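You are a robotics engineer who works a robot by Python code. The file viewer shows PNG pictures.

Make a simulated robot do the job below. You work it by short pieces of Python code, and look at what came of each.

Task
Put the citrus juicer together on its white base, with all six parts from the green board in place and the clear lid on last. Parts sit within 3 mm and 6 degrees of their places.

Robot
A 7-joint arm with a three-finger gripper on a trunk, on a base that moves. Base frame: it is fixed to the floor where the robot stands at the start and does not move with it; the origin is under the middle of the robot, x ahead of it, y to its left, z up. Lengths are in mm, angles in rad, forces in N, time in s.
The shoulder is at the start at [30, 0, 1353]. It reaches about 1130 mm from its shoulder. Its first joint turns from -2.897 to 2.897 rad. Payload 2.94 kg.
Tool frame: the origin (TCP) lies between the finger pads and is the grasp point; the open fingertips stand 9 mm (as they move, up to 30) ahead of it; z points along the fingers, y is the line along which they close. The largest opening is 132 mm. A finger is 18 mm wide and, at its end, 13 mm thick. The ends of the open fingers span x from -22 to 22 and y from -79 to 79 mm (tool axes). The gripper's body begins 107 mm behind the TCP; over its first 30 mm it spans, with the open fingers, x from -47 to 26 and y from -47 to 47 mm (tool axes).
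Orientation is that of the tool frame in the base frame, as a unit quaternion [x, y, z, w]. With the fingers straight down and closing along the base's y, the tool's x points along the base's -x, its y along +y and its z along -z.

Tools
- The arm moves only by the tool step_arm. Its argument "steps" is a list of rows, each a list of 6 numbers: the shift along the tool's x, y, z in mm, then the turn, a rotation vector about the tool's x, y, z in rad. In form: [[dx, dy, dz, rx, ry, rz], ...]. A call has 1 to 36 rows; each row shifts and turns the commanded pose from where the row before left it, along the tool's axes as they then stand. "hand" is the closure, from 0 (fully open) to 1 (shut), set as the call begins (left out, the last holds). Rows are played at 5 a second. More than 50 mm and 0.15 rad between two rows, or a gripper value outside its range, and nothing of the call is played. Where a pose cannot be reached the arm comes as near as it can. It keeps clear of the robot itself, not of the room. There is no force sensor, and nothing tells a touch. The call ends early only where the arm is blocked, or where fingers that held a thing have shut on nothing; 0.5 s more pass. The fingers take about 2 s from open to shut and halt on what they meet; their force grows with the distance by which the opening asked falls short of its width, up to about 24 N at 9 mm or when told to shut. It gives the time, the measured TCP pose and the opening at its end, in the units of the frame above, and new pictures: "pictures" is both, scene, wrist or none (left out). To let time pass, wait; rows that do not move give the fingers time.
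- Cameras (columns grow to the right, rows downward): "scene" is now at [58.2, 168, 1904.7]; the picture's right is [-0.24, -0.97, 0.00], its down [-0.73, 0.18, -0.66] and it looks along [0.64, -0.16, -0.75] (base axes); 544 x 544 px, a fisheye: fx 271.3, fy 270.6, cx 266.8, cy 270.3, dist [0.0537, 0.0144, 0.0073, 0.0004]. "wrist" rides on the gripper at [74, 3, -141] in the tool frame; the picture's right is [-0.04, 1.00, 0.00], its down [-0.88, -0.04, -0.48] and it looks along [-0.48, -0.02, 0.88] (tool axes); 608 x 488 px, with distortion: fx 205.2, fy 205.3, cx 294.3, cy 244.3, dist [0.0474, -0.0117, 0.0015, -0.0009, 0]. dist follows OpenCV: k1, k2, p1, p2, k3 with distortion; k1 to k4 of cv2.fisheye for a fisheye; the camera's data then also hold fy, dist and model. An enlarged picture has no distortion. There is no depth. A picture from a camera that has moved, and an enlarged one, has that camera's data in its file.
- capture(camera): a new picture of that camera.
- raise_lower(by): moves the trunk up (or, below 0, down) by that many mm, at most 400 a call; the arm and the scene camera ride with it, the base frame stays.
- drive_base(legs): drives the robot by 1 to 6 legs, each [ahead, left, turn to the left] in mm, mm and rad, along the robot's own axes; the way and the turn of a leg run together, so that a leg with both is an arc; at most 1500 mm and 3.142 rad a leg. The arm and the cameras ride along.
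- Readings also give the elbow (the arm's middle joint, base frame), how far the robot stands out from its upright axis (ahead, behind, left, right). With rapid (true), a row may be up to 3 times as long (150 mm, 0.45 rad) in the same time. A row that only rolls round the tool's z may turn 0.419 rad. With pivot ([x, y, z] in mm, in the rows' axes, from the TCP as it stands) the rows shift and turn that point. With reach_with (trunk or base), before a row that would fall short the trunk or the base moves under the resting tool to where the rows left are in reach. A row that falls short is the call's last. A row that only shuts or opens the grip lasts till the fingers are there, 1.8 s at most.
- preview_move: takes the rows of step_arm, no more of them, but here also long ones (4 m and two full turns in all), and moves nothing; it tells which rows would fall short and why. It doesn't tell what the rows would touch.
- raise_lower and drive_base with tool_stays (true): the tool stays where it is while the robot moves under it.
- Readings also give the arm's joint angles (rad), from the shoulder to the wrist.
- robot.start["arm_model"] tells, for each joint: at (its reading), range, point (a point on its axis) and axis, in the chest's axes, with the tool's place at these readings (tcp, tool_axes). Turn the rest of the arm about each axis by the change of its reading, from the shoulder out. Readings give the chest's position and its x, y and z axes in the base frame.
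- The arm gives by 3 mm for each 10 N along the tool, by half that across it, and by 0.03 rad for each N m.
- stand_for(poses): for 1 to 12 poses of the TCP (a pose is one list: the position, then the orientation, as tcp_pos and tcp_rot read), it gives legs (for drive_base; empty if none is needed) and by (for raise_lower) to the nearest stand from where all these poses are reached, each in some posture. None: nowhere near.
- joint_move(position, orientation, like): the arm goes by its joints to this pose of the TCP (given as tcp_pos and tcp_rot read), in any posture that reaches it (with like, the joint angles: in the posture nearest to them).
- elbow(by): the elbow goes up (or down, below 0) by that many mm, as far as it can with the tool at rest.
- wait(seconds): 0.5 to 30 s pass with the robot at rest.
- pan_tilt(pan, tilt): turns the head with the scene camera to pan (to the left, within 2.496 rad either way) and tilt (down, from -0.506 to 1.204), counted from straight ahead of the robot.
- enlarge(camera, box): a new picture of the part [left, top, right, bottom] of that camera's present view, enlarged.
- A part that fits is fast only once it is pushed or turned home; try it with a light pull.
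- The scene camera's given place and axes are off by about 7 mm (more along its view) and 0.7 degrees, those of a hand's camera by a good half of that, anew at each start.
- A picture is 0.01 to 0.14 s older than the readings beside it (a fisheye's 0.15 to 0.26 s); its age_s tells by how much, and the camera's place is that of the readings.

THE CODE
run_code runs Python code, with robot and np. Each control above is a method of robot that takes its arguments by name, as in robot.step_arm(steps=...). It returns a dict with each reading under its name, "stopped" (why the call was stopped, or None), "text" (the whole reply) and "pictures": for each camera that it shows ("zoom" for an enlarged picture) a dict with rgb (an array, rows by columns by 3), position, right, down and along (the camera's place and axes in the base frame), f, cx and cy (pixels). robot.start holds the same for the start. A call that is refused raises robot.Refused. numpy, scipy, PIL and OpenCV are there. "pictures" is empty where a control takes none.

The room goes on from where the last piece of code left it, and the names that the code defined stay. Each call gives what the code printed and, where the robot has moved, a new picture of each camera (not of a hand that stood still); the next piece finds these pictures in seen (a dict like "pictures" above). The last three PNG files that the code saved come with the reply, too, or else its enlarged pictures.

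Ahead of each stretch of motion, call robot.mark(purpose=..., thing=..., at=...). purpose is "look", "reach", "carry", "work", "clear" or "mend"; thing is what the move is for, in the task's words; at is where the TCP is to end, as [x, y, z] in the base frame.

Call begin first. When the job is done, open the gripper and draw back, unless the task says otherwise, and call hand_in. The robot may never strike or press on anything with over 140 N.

Request:
begin()

```text
The code runs in /workdir/runs/start0.
time_s: 0.0
tcp_pos: [469.2, -257.2, 1238.5]
tcp_rot: [0.0, 1.0, 0.0, -0.001]
gripper_width: 132.3
joint angles: [0.532, 0.066, 0.468, 1.744, 0.002, 0.862, -0.532]
elbow: [171.6, -82.2, 1745.0]
trunk travel left (down, up): [-416.0, 124.0]
robot x, y, heading: [0.7, -1.2, 0.002]
stands out: [536.0, 270.0, 273.0, 345.0]
chest position: [5.2, -0.7, 1352.1]
chest axes: [[1.0, 0.0, -0.0035], [0.0, 1.0, 0.0008], [0.0035, -0.0008, 1.0]]
head pan, tilt: [-0.246, 0.843]
at 0 s; pictures: scene, wrist
```

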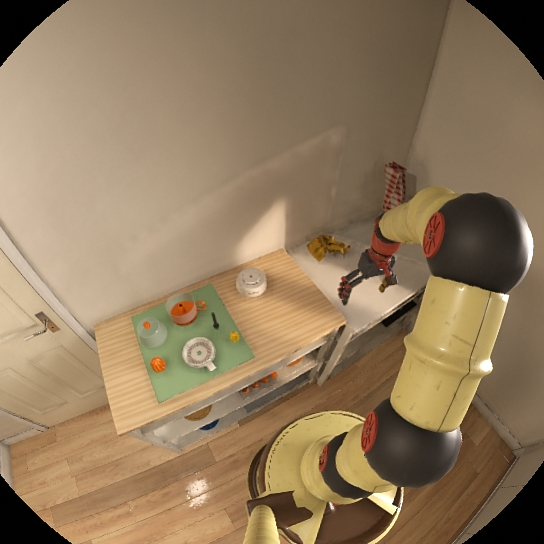

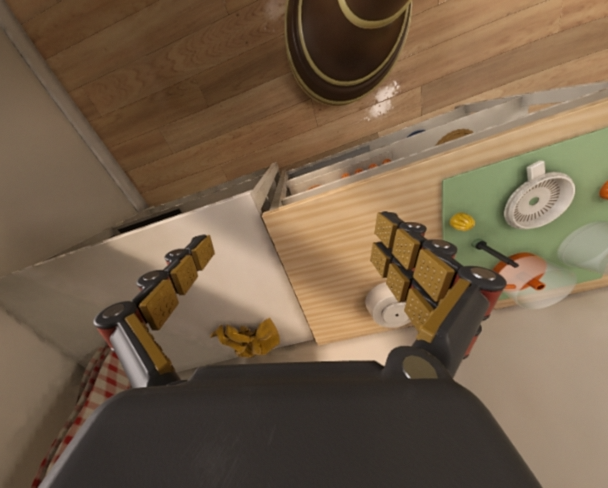

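```python
print(robot.start.keys())
print(robot.start['text'])
print(robot.start['arm_model'])
for k,v in robot.start['pictures'].items():
    print(k, {a:b for a,b in v.items() if a!='rgb'})
z=robot.enlarge(camera='scene', box=[120,250,290,420])
print(z['text'])
print({a:b for a,b in z['pictures']['zoom'].items() if a!='rgb'})
```

```text
dict_keys(['stopped', 'text', 'time_s', 'tcp_pos', 'tcp_rot', 'gripper_width', 'joint angles', 'elbow', 'trunk travel left (down, up)', 'robot x, y, heading', 'stands out', 'chest position', 'chest axes', 'head pan, tilt', 'pictures', 'arm_model'])
time_s: 0.0
tcp_pos: [469.2, -257.2, 1238.5]
tcp_rot: [0.0, 1.0, 0.0, -0.001]
gripper_width: 132.3
joint angles: [0.532, 0.066, 0.468, 1.744, 0.002, 0.862, -0.532]
elbow: [171.6, -82.2, 1745.0]
trunk travel left (down, up): [-416.0, 124.0]
robot x, y, heading: [0.7, -1.2, 0.002]
stands out: [536.0, 270.0, 273.0, 345.0]
chest position: [5.2, -0.7, 1352.1]
chest axes: [[1.0, 0.0, -0.0035], [0.0, 1.0, 0.0008], [0.0035, -0.0008, 1.0]]
head pan, tilt: [-0.246, 0.843]
{'at': [0.53145, 0.0665, 0.46688, 1.74446, 0.00157, 0.86184, -0.5325], 'range': [[-2.86234, 2.86234], [-1.46608, 2.05949], [-0.45379, 1.65806], [0.03491, 2.56563], [-2.86234, 2.86234], [-2.00713, 2.00713], [-3.00197, 3.00197]], 'point': [[25.8, 1.0, -176.8], [25.2, 1.1, 1.2], [37.2, -6.2, 224.3], [165.5, -81.9, 396.2], [275.5, -146.5, 342.5], [460.1, -254.8, 160.9], [460.6, -254.9, 90.9]], 'axis': [[0.0035, -0.0008, -1.0], [0.5068, 0.8621, 0.0011], [0.5068, 0.8621, 0.0011], [0.5068, 0.8621, 0.0011], [0.6577, -0.3859, -0.6469], [0.5077, 0.8615, 0.0023], [0.0059, -0.0008, -1.0]], 'slides': [False, False, False, False, False, False, False], 'tcp': [461.7, -255.0, -107.1], 'tool_axes': [[-1.0, 0.0001, -0.0059], [0.0001, 1.0, -0.0008], [0.0059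, -0.0008, -1.0]]}
scene {'position': array([  58.2,  168. , 1904.7]), 'right': array([-2.437e-01, -9.698e-01,  1.000e-04]), 'down': array([-0.727 ,  0.1826, -0.662 ]), 'along': array([ 0.642 , -0.1614, -0.7495]), 'f': 271.3, 'cx': 266.8, 'cy': 270.3, 'fy': 270.6, 'dist': array([0.0537, 0.0144, 0.0073, 0.0004]), 'model': 'fisheye', 'age_s': 0.243}
wrist {'position': array([ 396.8, -253.8, 1380.6]), 'right': array([4.370e-02, 9.991e-01, 6.000e-04]), 'down': array([ 0.8792, -0.0387,  0.4748]), 'along': array([ 0.4744, -0.0203, -0.8801]), 'f': 205.2, 'cx': 294.3, 'cy': 244.3, 'fy': 205.3, 'dist': array([ 0.0474, -0.0117,  0.0015, -0.0009,  0.    ]), 'model': 'radial', 'age_s': 0.025}
2.69 times; it has an f, cx and cy of its own
{'position': array([  58.2,  168. , 1904.7]), 'right': array([-2.437e-01, -9.698e-01,  1.000e-04]), 'down': array([-0.727 ,  0.1826, -0.662 ]), 'along': array([ 0.642 , -0.1614, -0.7495]), 'f': 730.9, 'cx': 474.3, 'cy': 59.7, 'age_s': 0.243}
at 0 s; pictures: 002_zoom.png
```

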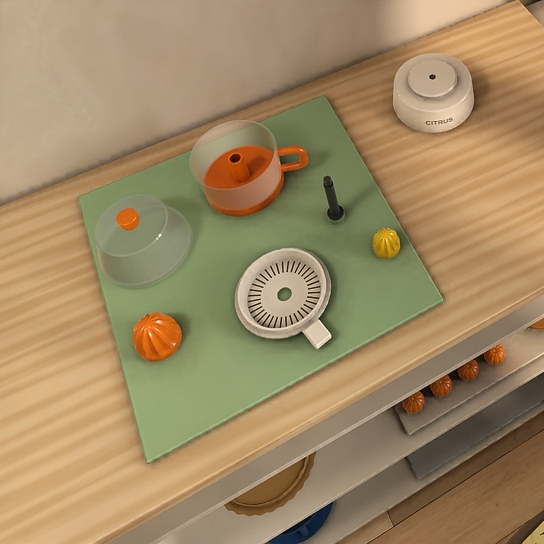

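```python
from PIL import Image
import cv2
Z={}
def zoom(cam,box,name,save=True):
    z=robot.enlarge(camera=cam, box=box)
    p=z['pictures']['zoom']
    Z[name]=p
    if save: Image.fromarray(p['rgb']).resize((p['rgb'].shape[1]*2,p['rgb'].shape[0]*2),Image.LANCZOS).save(name+'.png')
    print(name,z['text'],p['f'],p['cx'],p['cy'],p['rgb'].shape)
    return p
zoom('scene',[160,285,230,355],'s_jug');
zoom('scene',[220,250,285,315],'s_base');
zoom('scene',[175,310,245,380],'s_str');
```

```text
s_jug 6.99 times; it has an f, cx and cy of its own 1895.5 802.5 -98.8 (544, 544, 3)
s_base 7.48 times; it has an f, cx and cy of its own 2029.4 381.0 178.1 (544, 544, 3)
s_str 6.87 times; it has an f, cx and cy of its own 1863.4 689.0 -275.6 (544, 544, 3)
at 0 s; pictures: s_jug.png, s_base.png, s_str.png
```

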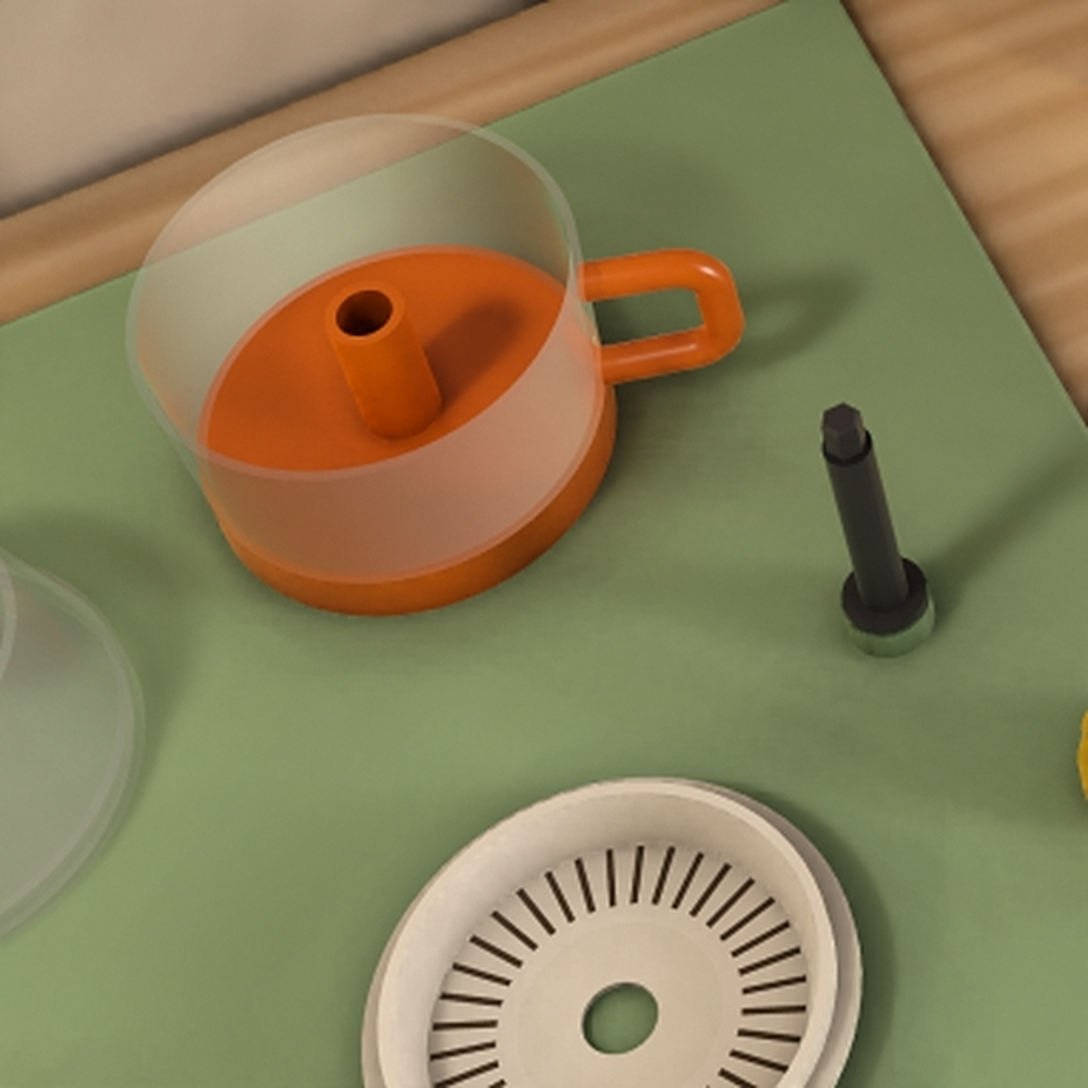

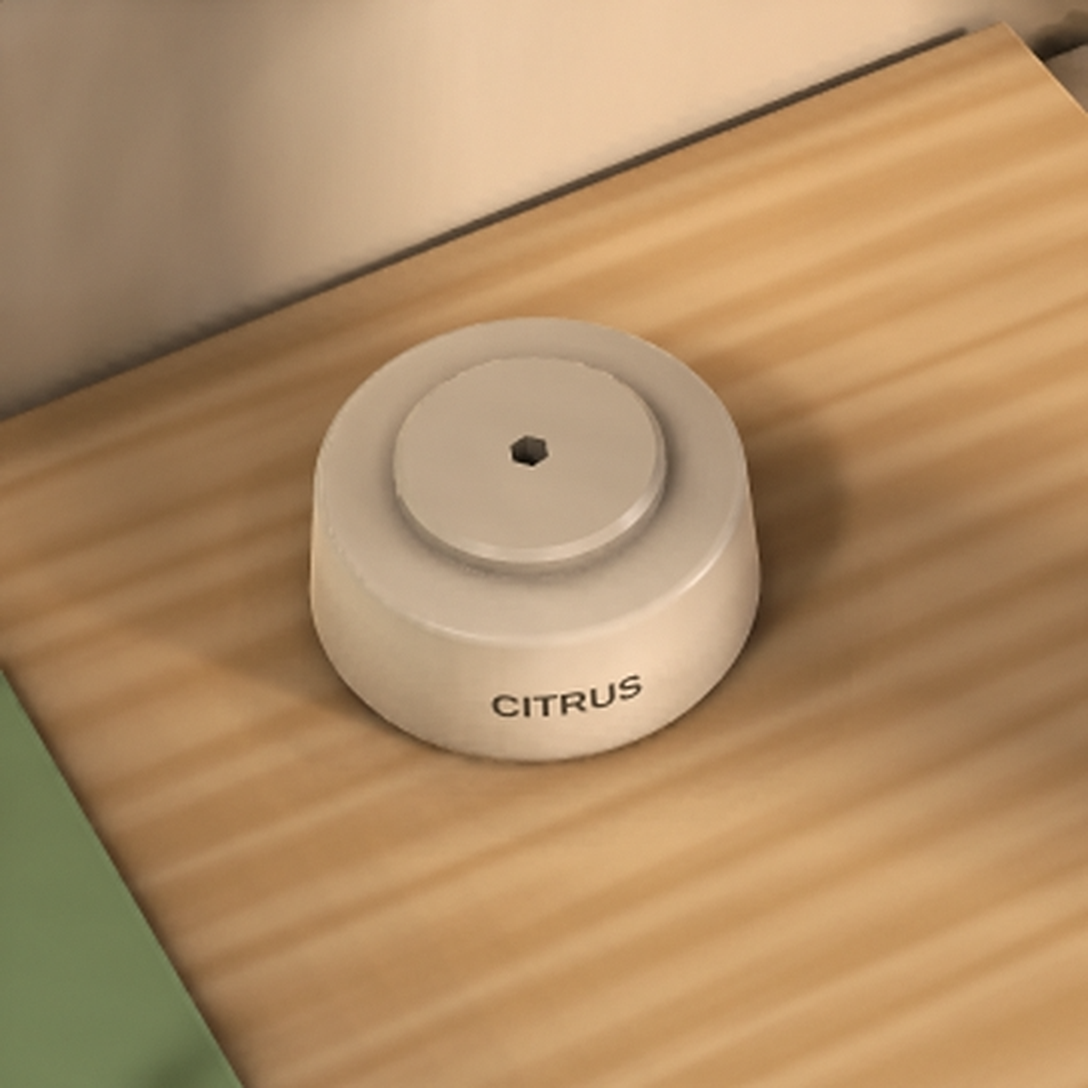

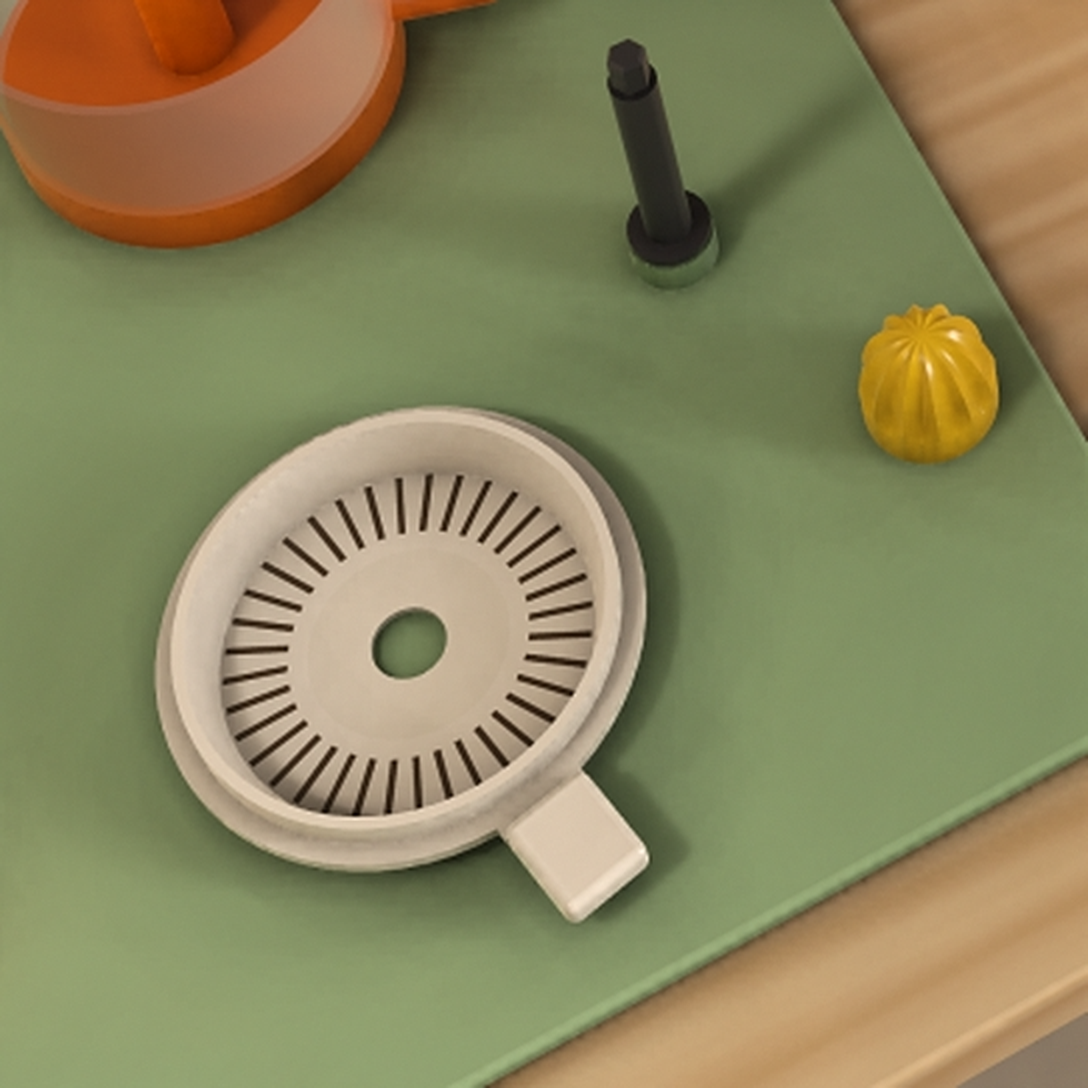

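```python
zoom('scene',[125,310,195,380],'s_lid');
zoom('wrist',[440,190,560,310],'w_jug');
zoom('wrist',[490,150,608,280],'w_str');
```

```text
s_lid 6.21 times; it has an f, cx and cy of its own 1684.1 1001.3 -243.4 (544, 544, 3)
w_jug 4.15 times; it has an f, cx and cy of its own 850.9 -520.3 221.0 (486, 608, 3)
w_str 3.87 times; it has an f, cx and cy of its own 793.4 -604.9 353.5 (486, 608, 3)
at 0 s; pictures: s_lid.png, w_jug.png, w_str.png
```

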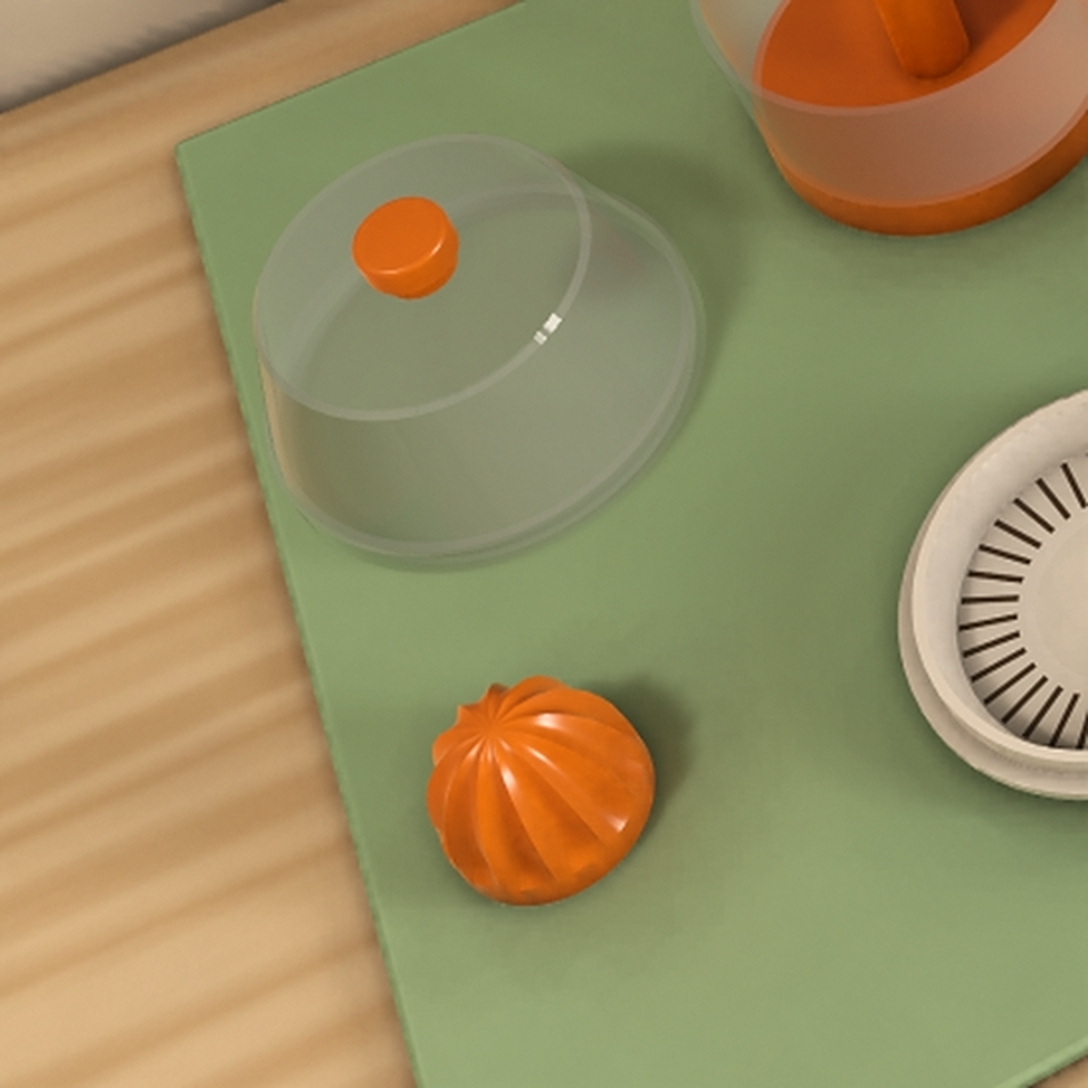

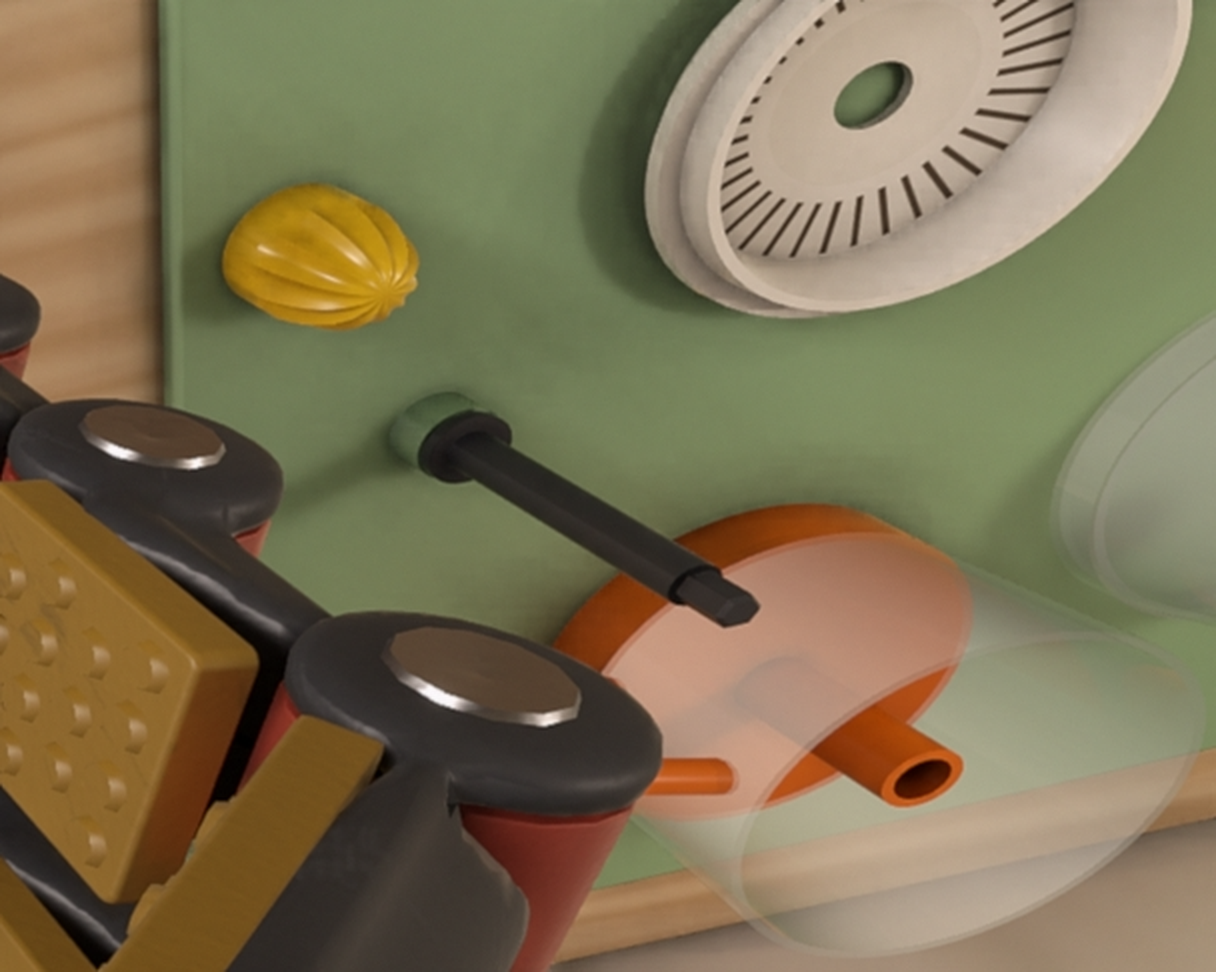

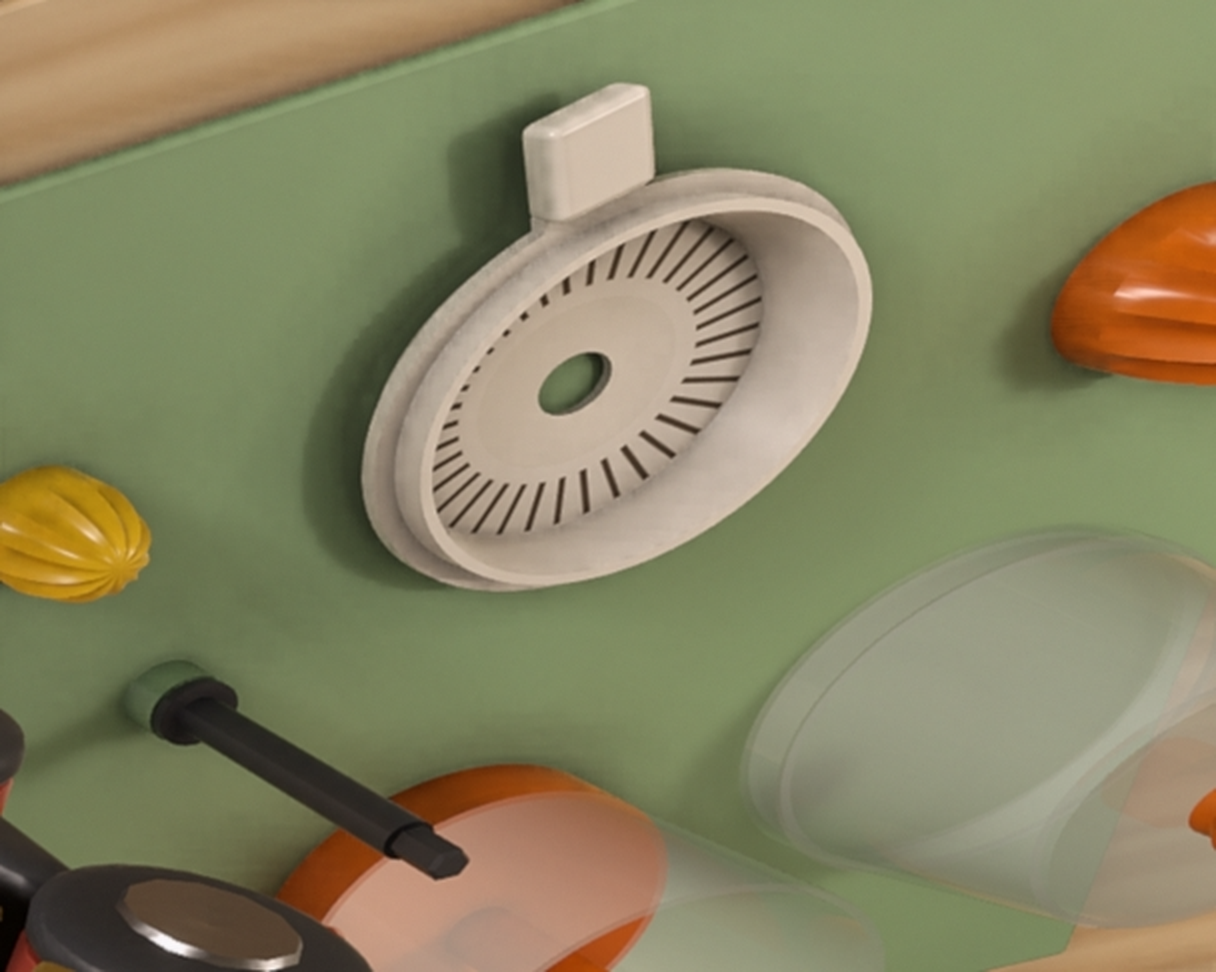

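```python
from scipy.spatial.transform import Rotation as Rot
from scipy.optimize import least_squares
np.set_printoptions(precision=2,suppress=True,linewidth=150)
def ray(p,u,v,s=2):
    # u,v in the picture saved at scale s
    u=(u+0.5)/s-0.5; v=(v+0.5)/s-0.5
    d=p['along']+p['right']*(u-p['cx'])/p['f']+p['down']*(v-p['cy'])/p['f']
    return np.array(p['position'],float),d/np.linalg.norm(d)
def tri(rays):
    A=np.zeros((3,3));b=np.zeros(3)
    for o,d in rays:
        M=np.eye(3)-np.outer(d,d);A+=M;b+=M@o
    x=np.linalg.solve(A,b)
    return x,[round(float(np.linalg.norm(np.cross(x-o,d))),2) for o,d in rays]
def onz(r,z):
    o,d=r;return o+d*(z-o[2])/d[2]
print('spindle top',tri([ray(Z['s_jug'],842,418),ray(Z['w_jug'],738,608)]))
print('collar',tri([ray(Z['s_jug'],884,594),ray(Z['w_jug'],468,447)]))
print('tube top',tri([ray(Z['s_jug'],364,313),ray(Z['w_jug'],922,778)]))
print('str hole',tri([ray(Z['s_str'],409,643),ray(Z['w_jug'],874,95)]))
print('ycone top',tri([ray(Z['s_str'],919,328),ray(Z['w_jug'],391,285)]))
zoom('wrist',[350,265,430,345],'w_base');
zoom('wrist',[80,170,520,440],'w_fingers');
zoom('scene',[320,230,420,330],'s_hand');
```

```text
spindle top (array([684.07, 236.76, 977.33]), [4.69, 4.69])
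collar (array([685.95, 239.23, 877.03]), [5.5, 5.5])
tube top (array([784.12, 376.67, 937.3 ]), [4.92, 4.92])
str hole (array([573.97, 330.37, 864.93]), [4.34, 4.34])
ycone top (array([615.14, 169.63, 903.85]), [3.21, 3.21])
w_base 6.16 times; it has an f, cx and cy of its own 1264.7 -276.9 -124.7 (486, 608, 3)
w_fingers 1.44 times; it has an f, cx and cy of its own 294.5 295.5 160.6 (486, 608, 3)
s_hand 4.66 times; it has an f, cx and cy of its own 1263.0 -250.6 220.6 (544, 544, 3)
at 0 s; pictures: w_base.png, w_fingers.png, s_hand.png
```

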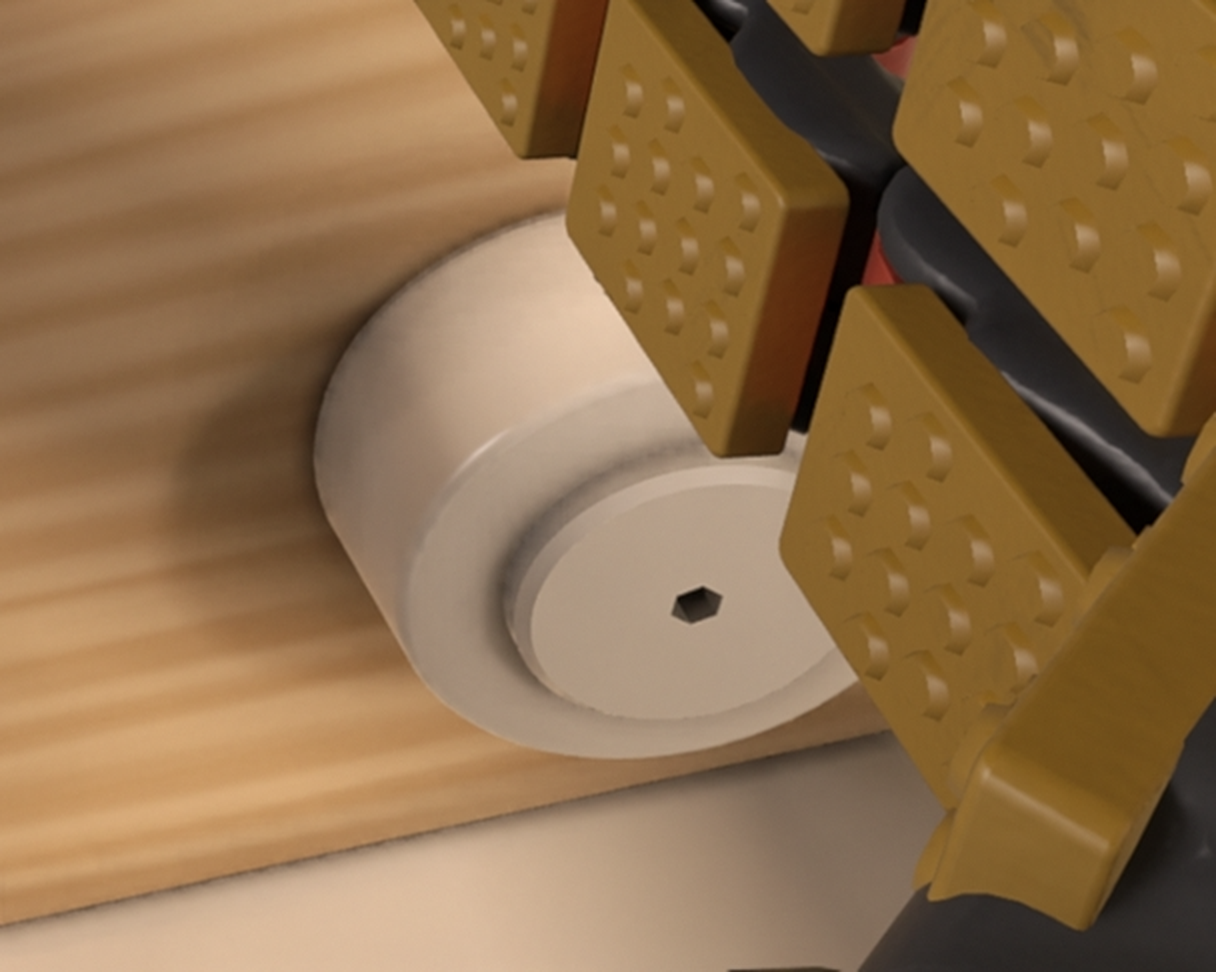

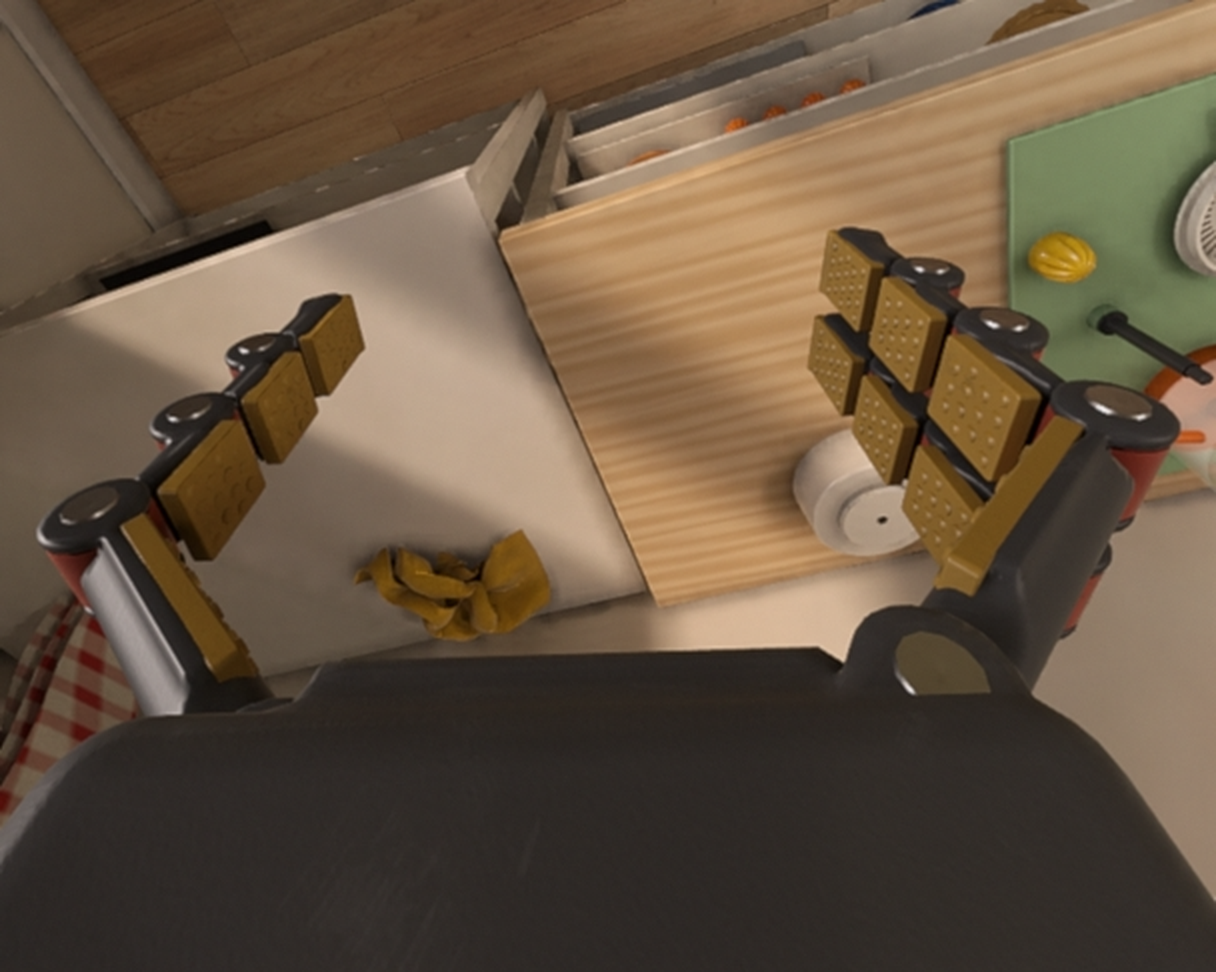

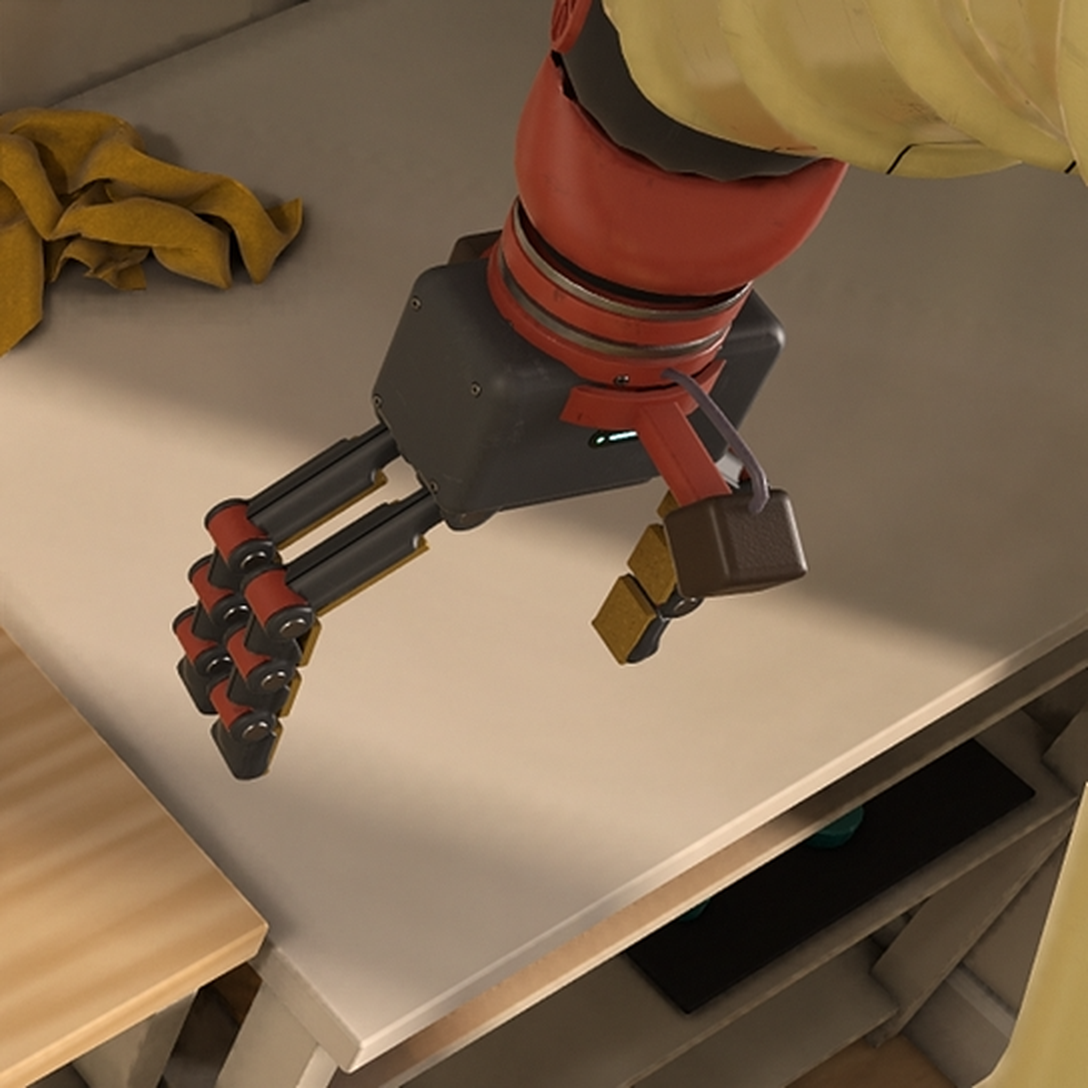

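```python
print('base hole',tri([ray(Z['s_base'],529,450),ray(Z['w_base'],697,605)]))
print('counter far right corner',tri([ray(Z['s_base'],1003,21),ray(Z['w_fingers'],659,606)]))
print('counter near right corner',tri([ray(Z['s_hand'],268,925),ray(Z['w_fingers'],500,240)]))
zoom('scene',[120,250,290,420],'s_all');
zoom('scene',[205,305,270,370],'s_sp');
zoom('wrist',[430,165,520,275],'w_sp');
```

```text
base hole (array([885.99,  35.63, 926.4 ]), [7.87, 7.87])
counter far right corner (array([1101.74, -189.86,  862.46]), [9.68, 9.68])
counter near right corner (array([ 600.75, -358.64,  807.49]), [5.51, 5.51])
s_all 2.69 times; it has an f, cx and cy of its own 730.9 474.3 59.7 (544, 544, 3)
s_sp 7.48 times; it has an f, cx and cy of its own 2029.4 503.6 -253.5 (544, 544, 3)
w_sp 4.51 times; it has an f, cx and cy of its own 925.0 -487.3 350.9 (486, 608, 3)
at 0 s; pictures: s_all.png, s_sp.png, w_sp.png
```

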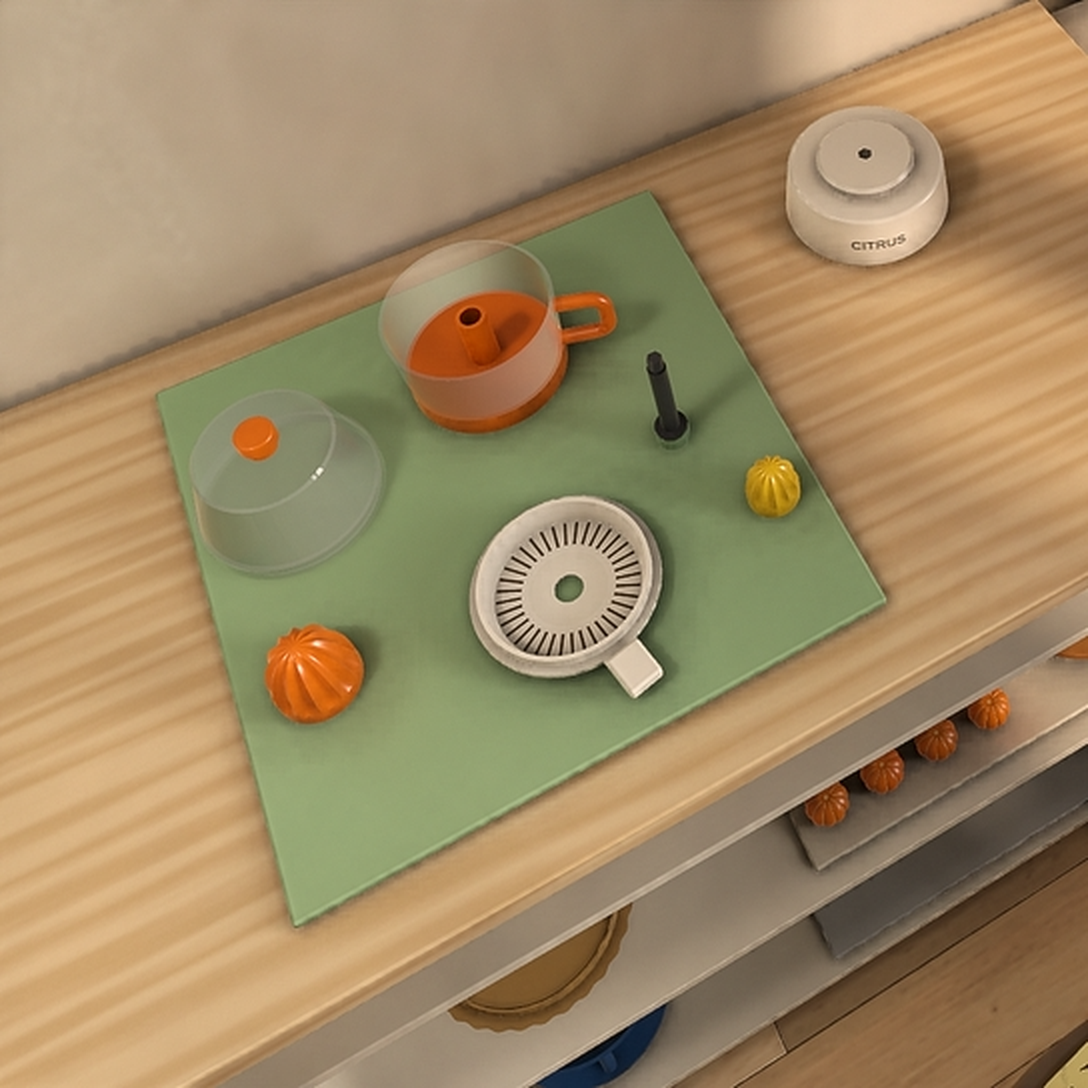

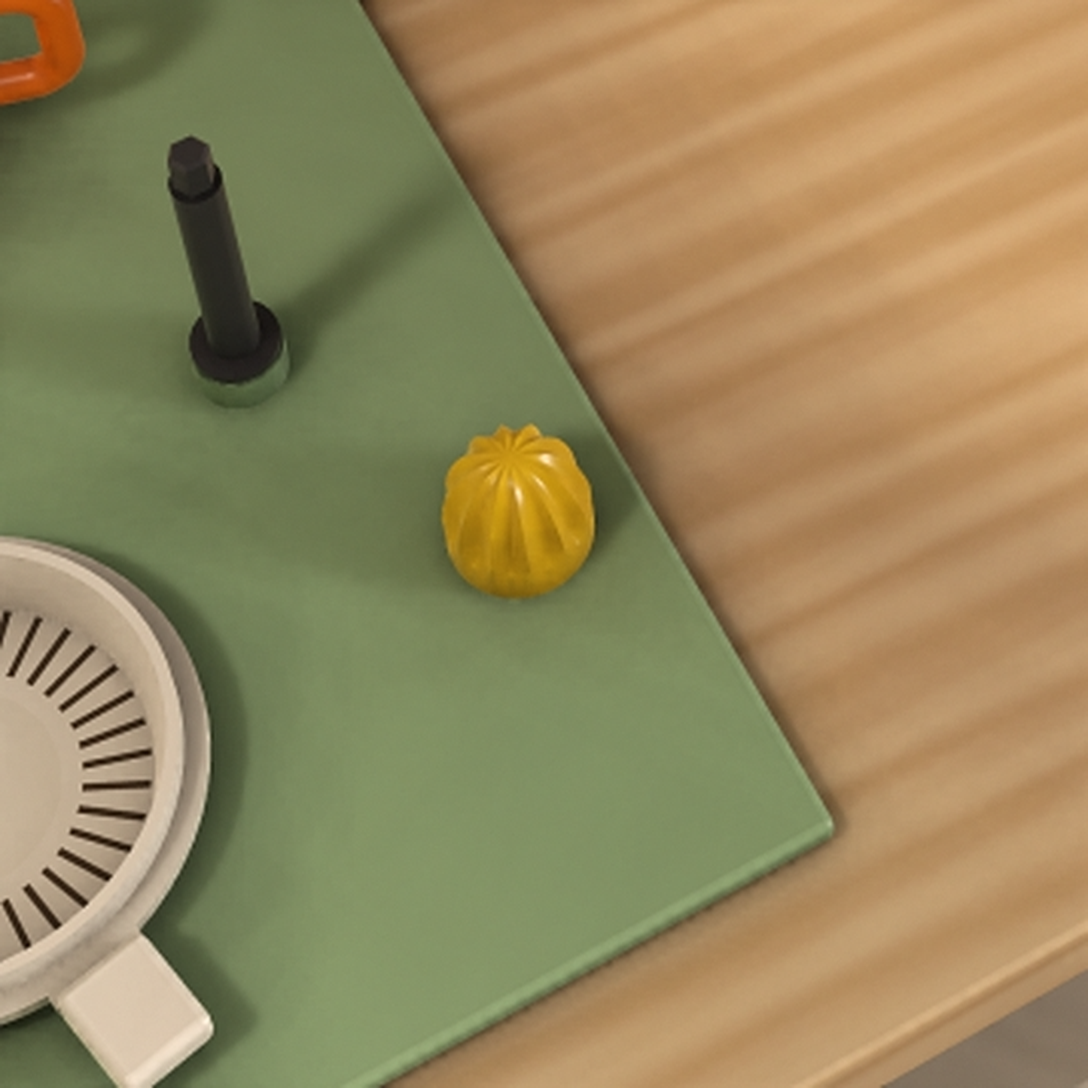

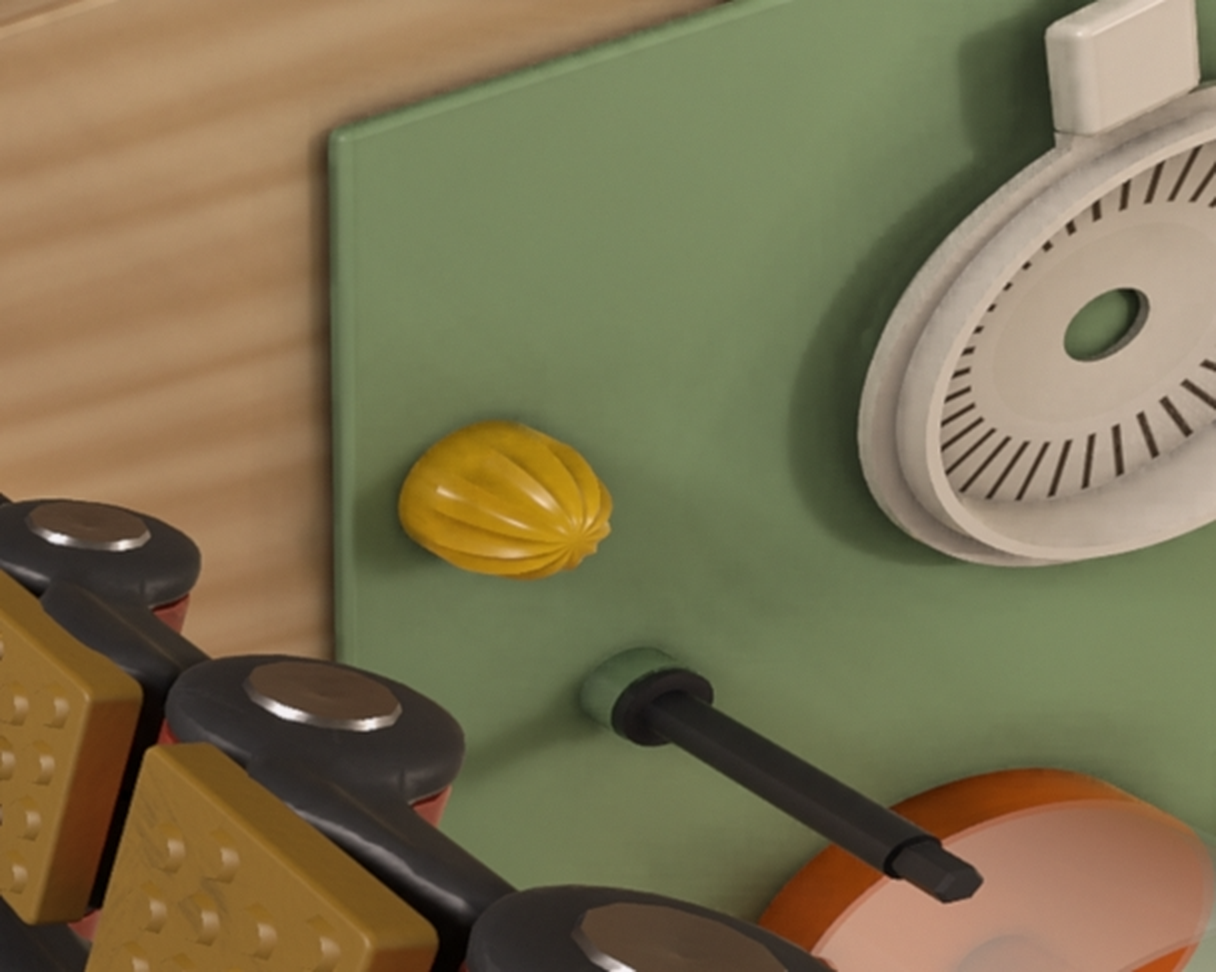

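```python
def proj(p,X,s=2):
    X=np.atleast_2d(X)-p['position']
    z=X@p['along']
    u=X@p['right']/z*p['f']+p['cx']; v=X@p['down']/z*p['f']+p['cy']
    return np.stack([(u+0.5)*s-0.5,(v+0.5)*s-0.5],1)
def circ_z(p,pts,z):
    P=np.array([onz(ray(p,*q),z) for q in pts])[:,:2]
    A=np.c_[2*P,np.ones(len(P))];b=(P**2).sum(1)
    s=np.linalg.lstsq(A,b,rcond=None)[0];r=np.sqrt(s[2]+s[0]**2+s[1]**2)
    return s[:2],round(r,2),np.abs(np.linalg.norm(P-s[:2],axis=1)-r).max().round(2)
def circ_xy(p,pts,c,z0=900):
    def f(x):
        P=np.array([onz(ray(p,*q),x[0]) for q in pts])[:,:2]
        return np.linalg.norm(P-np.array(c[:2]),axis=1)-x[1]
    s=least_squares(f,[z0,50]);return s.x,np.abs(s.fun).max().round(2)
print('board corner',tri([ray(Z['s_sp'],831,823),ray(Z['w_sp'],337,136)]))
for q in [(158,395),(649,192),(886,598),(296,921)]: print(onz(ray(Z['s_all'],*q),858))
for q in [(1087,590),(300,1075),(0,412),(1030,2)]: print('counter',onz(ray(Z['s_all'],*q),853))
# jug
c=onz(ray(Z['s_jug'],364,313),937)
print('jug c',c)
print('rim',circ_xy(Z['s_jug'],[(127,340),(200,185),(400,113),(520,152),(582,260),(500,407),(300,481),(200,455)],c))
print('floor',circ_xy(Z['s_jug'],[(200,430),(280,295),(430,245),(540,275),(604,400),(520,530),(370,584),(250,552)],c))
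print('bottom',circ_xy(Z['s_jug'],[(240,562),(300,604),(380,616),(480,592),(570,527),(616,430)],c))
print('tube out',circ_z(Z['s_jug'],[(326,316),(365,281),(403,310),(364,346)],937),'in',circ_z(Z['s_jug'],[(337,315),(365,290),(392,311),(364,336)],937))
# base
c=onz(ray(Z['s_base'],529,450),926);print('base',c)
print('boss top',circ_z(Z['s_base'],[(396,450),(528,357),(656,450),(530,549)],926))
print('shoulder',circ_xy(Z['s_base'],[(318,470),(400,352),(530,317),(680,365),(745,480),(690,585),(520,640),(380,592)],c))
print('bottom',circ_xy(Z['s_base'],[(312,610),(380,715),(530,762),(680,718),(760,590)],c))
# strainer
c=onz(ray(Z['s_str'],409,643),863);print('str',c)
print('hole',circ_z(Z['s_str'],[(372,646),(412,607),(447,640),(407,680)],863))
print('top rim out',circ_xy(Z['s_str'],[(171,660),(250,480),(430,408),(560,460),(620,600),(540,770),(350,828),(220,770)],c))
print('top rim in',circ_xy(Z['s_str'],[(183,660),(430,421),(607,600),(350,815)],c))
print('flange',circ_xy(Z['s_str'],[(156,680),(200,795),(350,866),(480,835),(620,715),(646,600),(600,473)],c))
for q in [(499,830),(584,770),(648,853),(575,917)]: print('tab',onz(ray(Z['s_str'],*q),885))
# lid
print('lid bottom',circ_z(Z['s_lid'],[(275,490),(340,552),(440,572),(580,520),(680,420),(706,320),(660,225)],858))
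c=circ_z(Z['s_lid'],[(275,490),(340,552),(440,572),(580,520),(680,420),(706,320),(660,225)],858)[0]
print('lid top',circ_xy(Z['s_lid'],[(254,320),(330,190),(470,134),(570,170),(592,240),(530,350),(370,420),(280,388)],c))
print('knob top',circ_xy(Z['s_lid'],[(352,242),(375,208),(412,197),(451,224),(430,258),(390,271)],c))
print('big cone',circ_z(Z['s_lid'],[(470,885),(525,906),(590,888),(640,835),(655,780)],858))
print('small cone',circ_z(Z['s_sp'],[(450,555),(475,586),(515,598),(560,585),(590,545)],858))
```

```text
board corner (array([514.1 , 104.33, 852.69]), [4.44, 4.44])
[821.03 644.33 858.  ]
[936.29 230.5  858.  ]
[507.58 103.19 858.  ]
[389.87 518.01 858.  ]
counter [479.17 -44.18 853.  ]
counter [303.06 513.68 853.  ]
counter [839.31 769.97 853.  ]
counter [1096.37 -179.19  853.  ]
jug c [778.24 376.59 937.  ]
rim (array([949.68,  66.65]), np.float64(1.37))
floor (array([884.21,  62.63]), np.float64(2.65))
bottom (array([867.39,  64.  ]), np.float64(1.24))
tube out (array([778.1 , 376.45]), np.float64(11.79), np.float64(0.25)) in (array([778.24, 376.43]), np.float64(8.38), np.float64(0.13))
base [876.39  38.21 926.  ]
boss top (array([876.18,  39.26]), np.float64(40.3), np.float64(0.71))
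shoulder (array([914.59,  67.03]), np.float64(1.57))
bottom (array([860.63,  73.5 ]), np.float64(0.54))
str [570.12 329.82 863.  ]
hole (array([570.  , 329.69]), np.float64(10.94), np.float64(0.16))
top rim out (array([883.02,  63.4 ]), np.float64(2.97))
top rim in (array([884.13,  59.44]), np.float64(1.01))
flange (array([873.81,  69.4 ]), np.float64(1.98))
tab [499.15 306.5  885.  ]
tab [510.29 282.04 885.  ]
tab [482.82 267.5  885.  ]
tab [470.26 288.72 885.  ]
lid bottom (array([704.21, 534.33]), np.float64(71.14), np.float64(0.75))
lid top (array([923.59,  51.71]), np.float64(2.45))
knob top (array([947.28,  14.52]), np.float64(2.96))
big cone (array([545.9 , 507.87]), np.float64(30.21), np.float64(0.25))
small cone (array([611.37, 169.91]), np.float64(20.39), np.float64(0.17))
at 0 s; pictures: none, as the robot has not moved
```

```python
def Rdown(yaw_deg): # yaw about base z from the standard down pose
    return Rot.from_euler('z',yaw_deg,degrees=True)*Rot.from_quat([0,1,0,0])
q=list(Rdown(0).as_quat())
poses=[[880,37,1200]+q,[880,37,1000]+q,[704,534,960]+q,[704,534,1150]+q,[780,377,940]+q,[546,508,890]+q,[611,170,890]+q,[490,285,900]+q]
print(robot.stand_for(poses=poses)['text'])
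c=robot.capture(camera='wrist');print(c['text']);print({a:b for a,b in c['pictures']['wrist'].items() if a!='rgb'})
# hex orientation first guess
def crop(p,cx,cy,w,name,k=12,s=2,gain=1,gamma=1):
    u=int(cx/s);v=int(cy/s)
    im=p['rgb'][max(v-w,0):v+w,max(u-w,0):u+w].astype(float)/255
    im=(np.clip(im*gain,0,1)**gamma*255).astype(np.uint8)
    Image.fromarray(im).resize((im.shape[1]*k,im.shape[0]*k),Image.BICUBIC).save(name+'.png')
def rect(p,c,half,res=0.05,gain=1,gamma=1):
    # top view of plane z=c[2]; picture right=-y, up=+x
    n=int(2*half/res);g=(np.arange(n)+0.5)*res-half
    X=np.stack([c[0]-g[:,None]+0*g[None,:],c[1]-g[None,:]+0*g[:,None],np.full((n,n),c[2])],-1).reshape(-1,3)
    uv=proj(p,X,1).reshape(n,n,2).astype(np.float32)
    im=cv2.remap(p['rgb'],uv[...,0],uv[...,1],cv2.INTER_CUBIC).astype(float)/255
    return (np.clip(im*gain,0,1)**gamma*255).astype(np.uint8)
a=rect(Z['s_base'],onz(ray(Z['s_base'],529,450),926),12)
b=rect(Z['w_base'],onz(ray(Z['w_base'],697,605),926),12)
c_=rect(Z['s_sp'],onz(ray(Z['s_sp'],189,154),977),12,gain=2.5)
d=rect(Z['w_sp'],onz(ray(Z['w_sp'],959,884),977),12,gain=2.5)
Image.fromarray(np.vstack([np.hstack([a,b]),np.hstack([c_,d])])).save('hex.png')
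```

```text
legs: [[150.0, 75.0, 0.0]]
by: 0.0
taken
{'position': array([ 396.8, -253.8, 1380.6]), 'right': array([0.04, 1.  , 0.  ]), 'down': array([ 0.88, -0.04,  0.47]), 'along': array([ 0.47, -0.02, -0.88]), 'f': 205.2, 'cx': 294.3, 'cy': 244.3, 'fy': 205.3, 'dist': array([ 0.05, -0.01,  0.  , -0.  ,  0.  ]), 'model': 'radial', 'age_s': 0.025}
at 0 s; pictures: scene, wrist, hex.png
```

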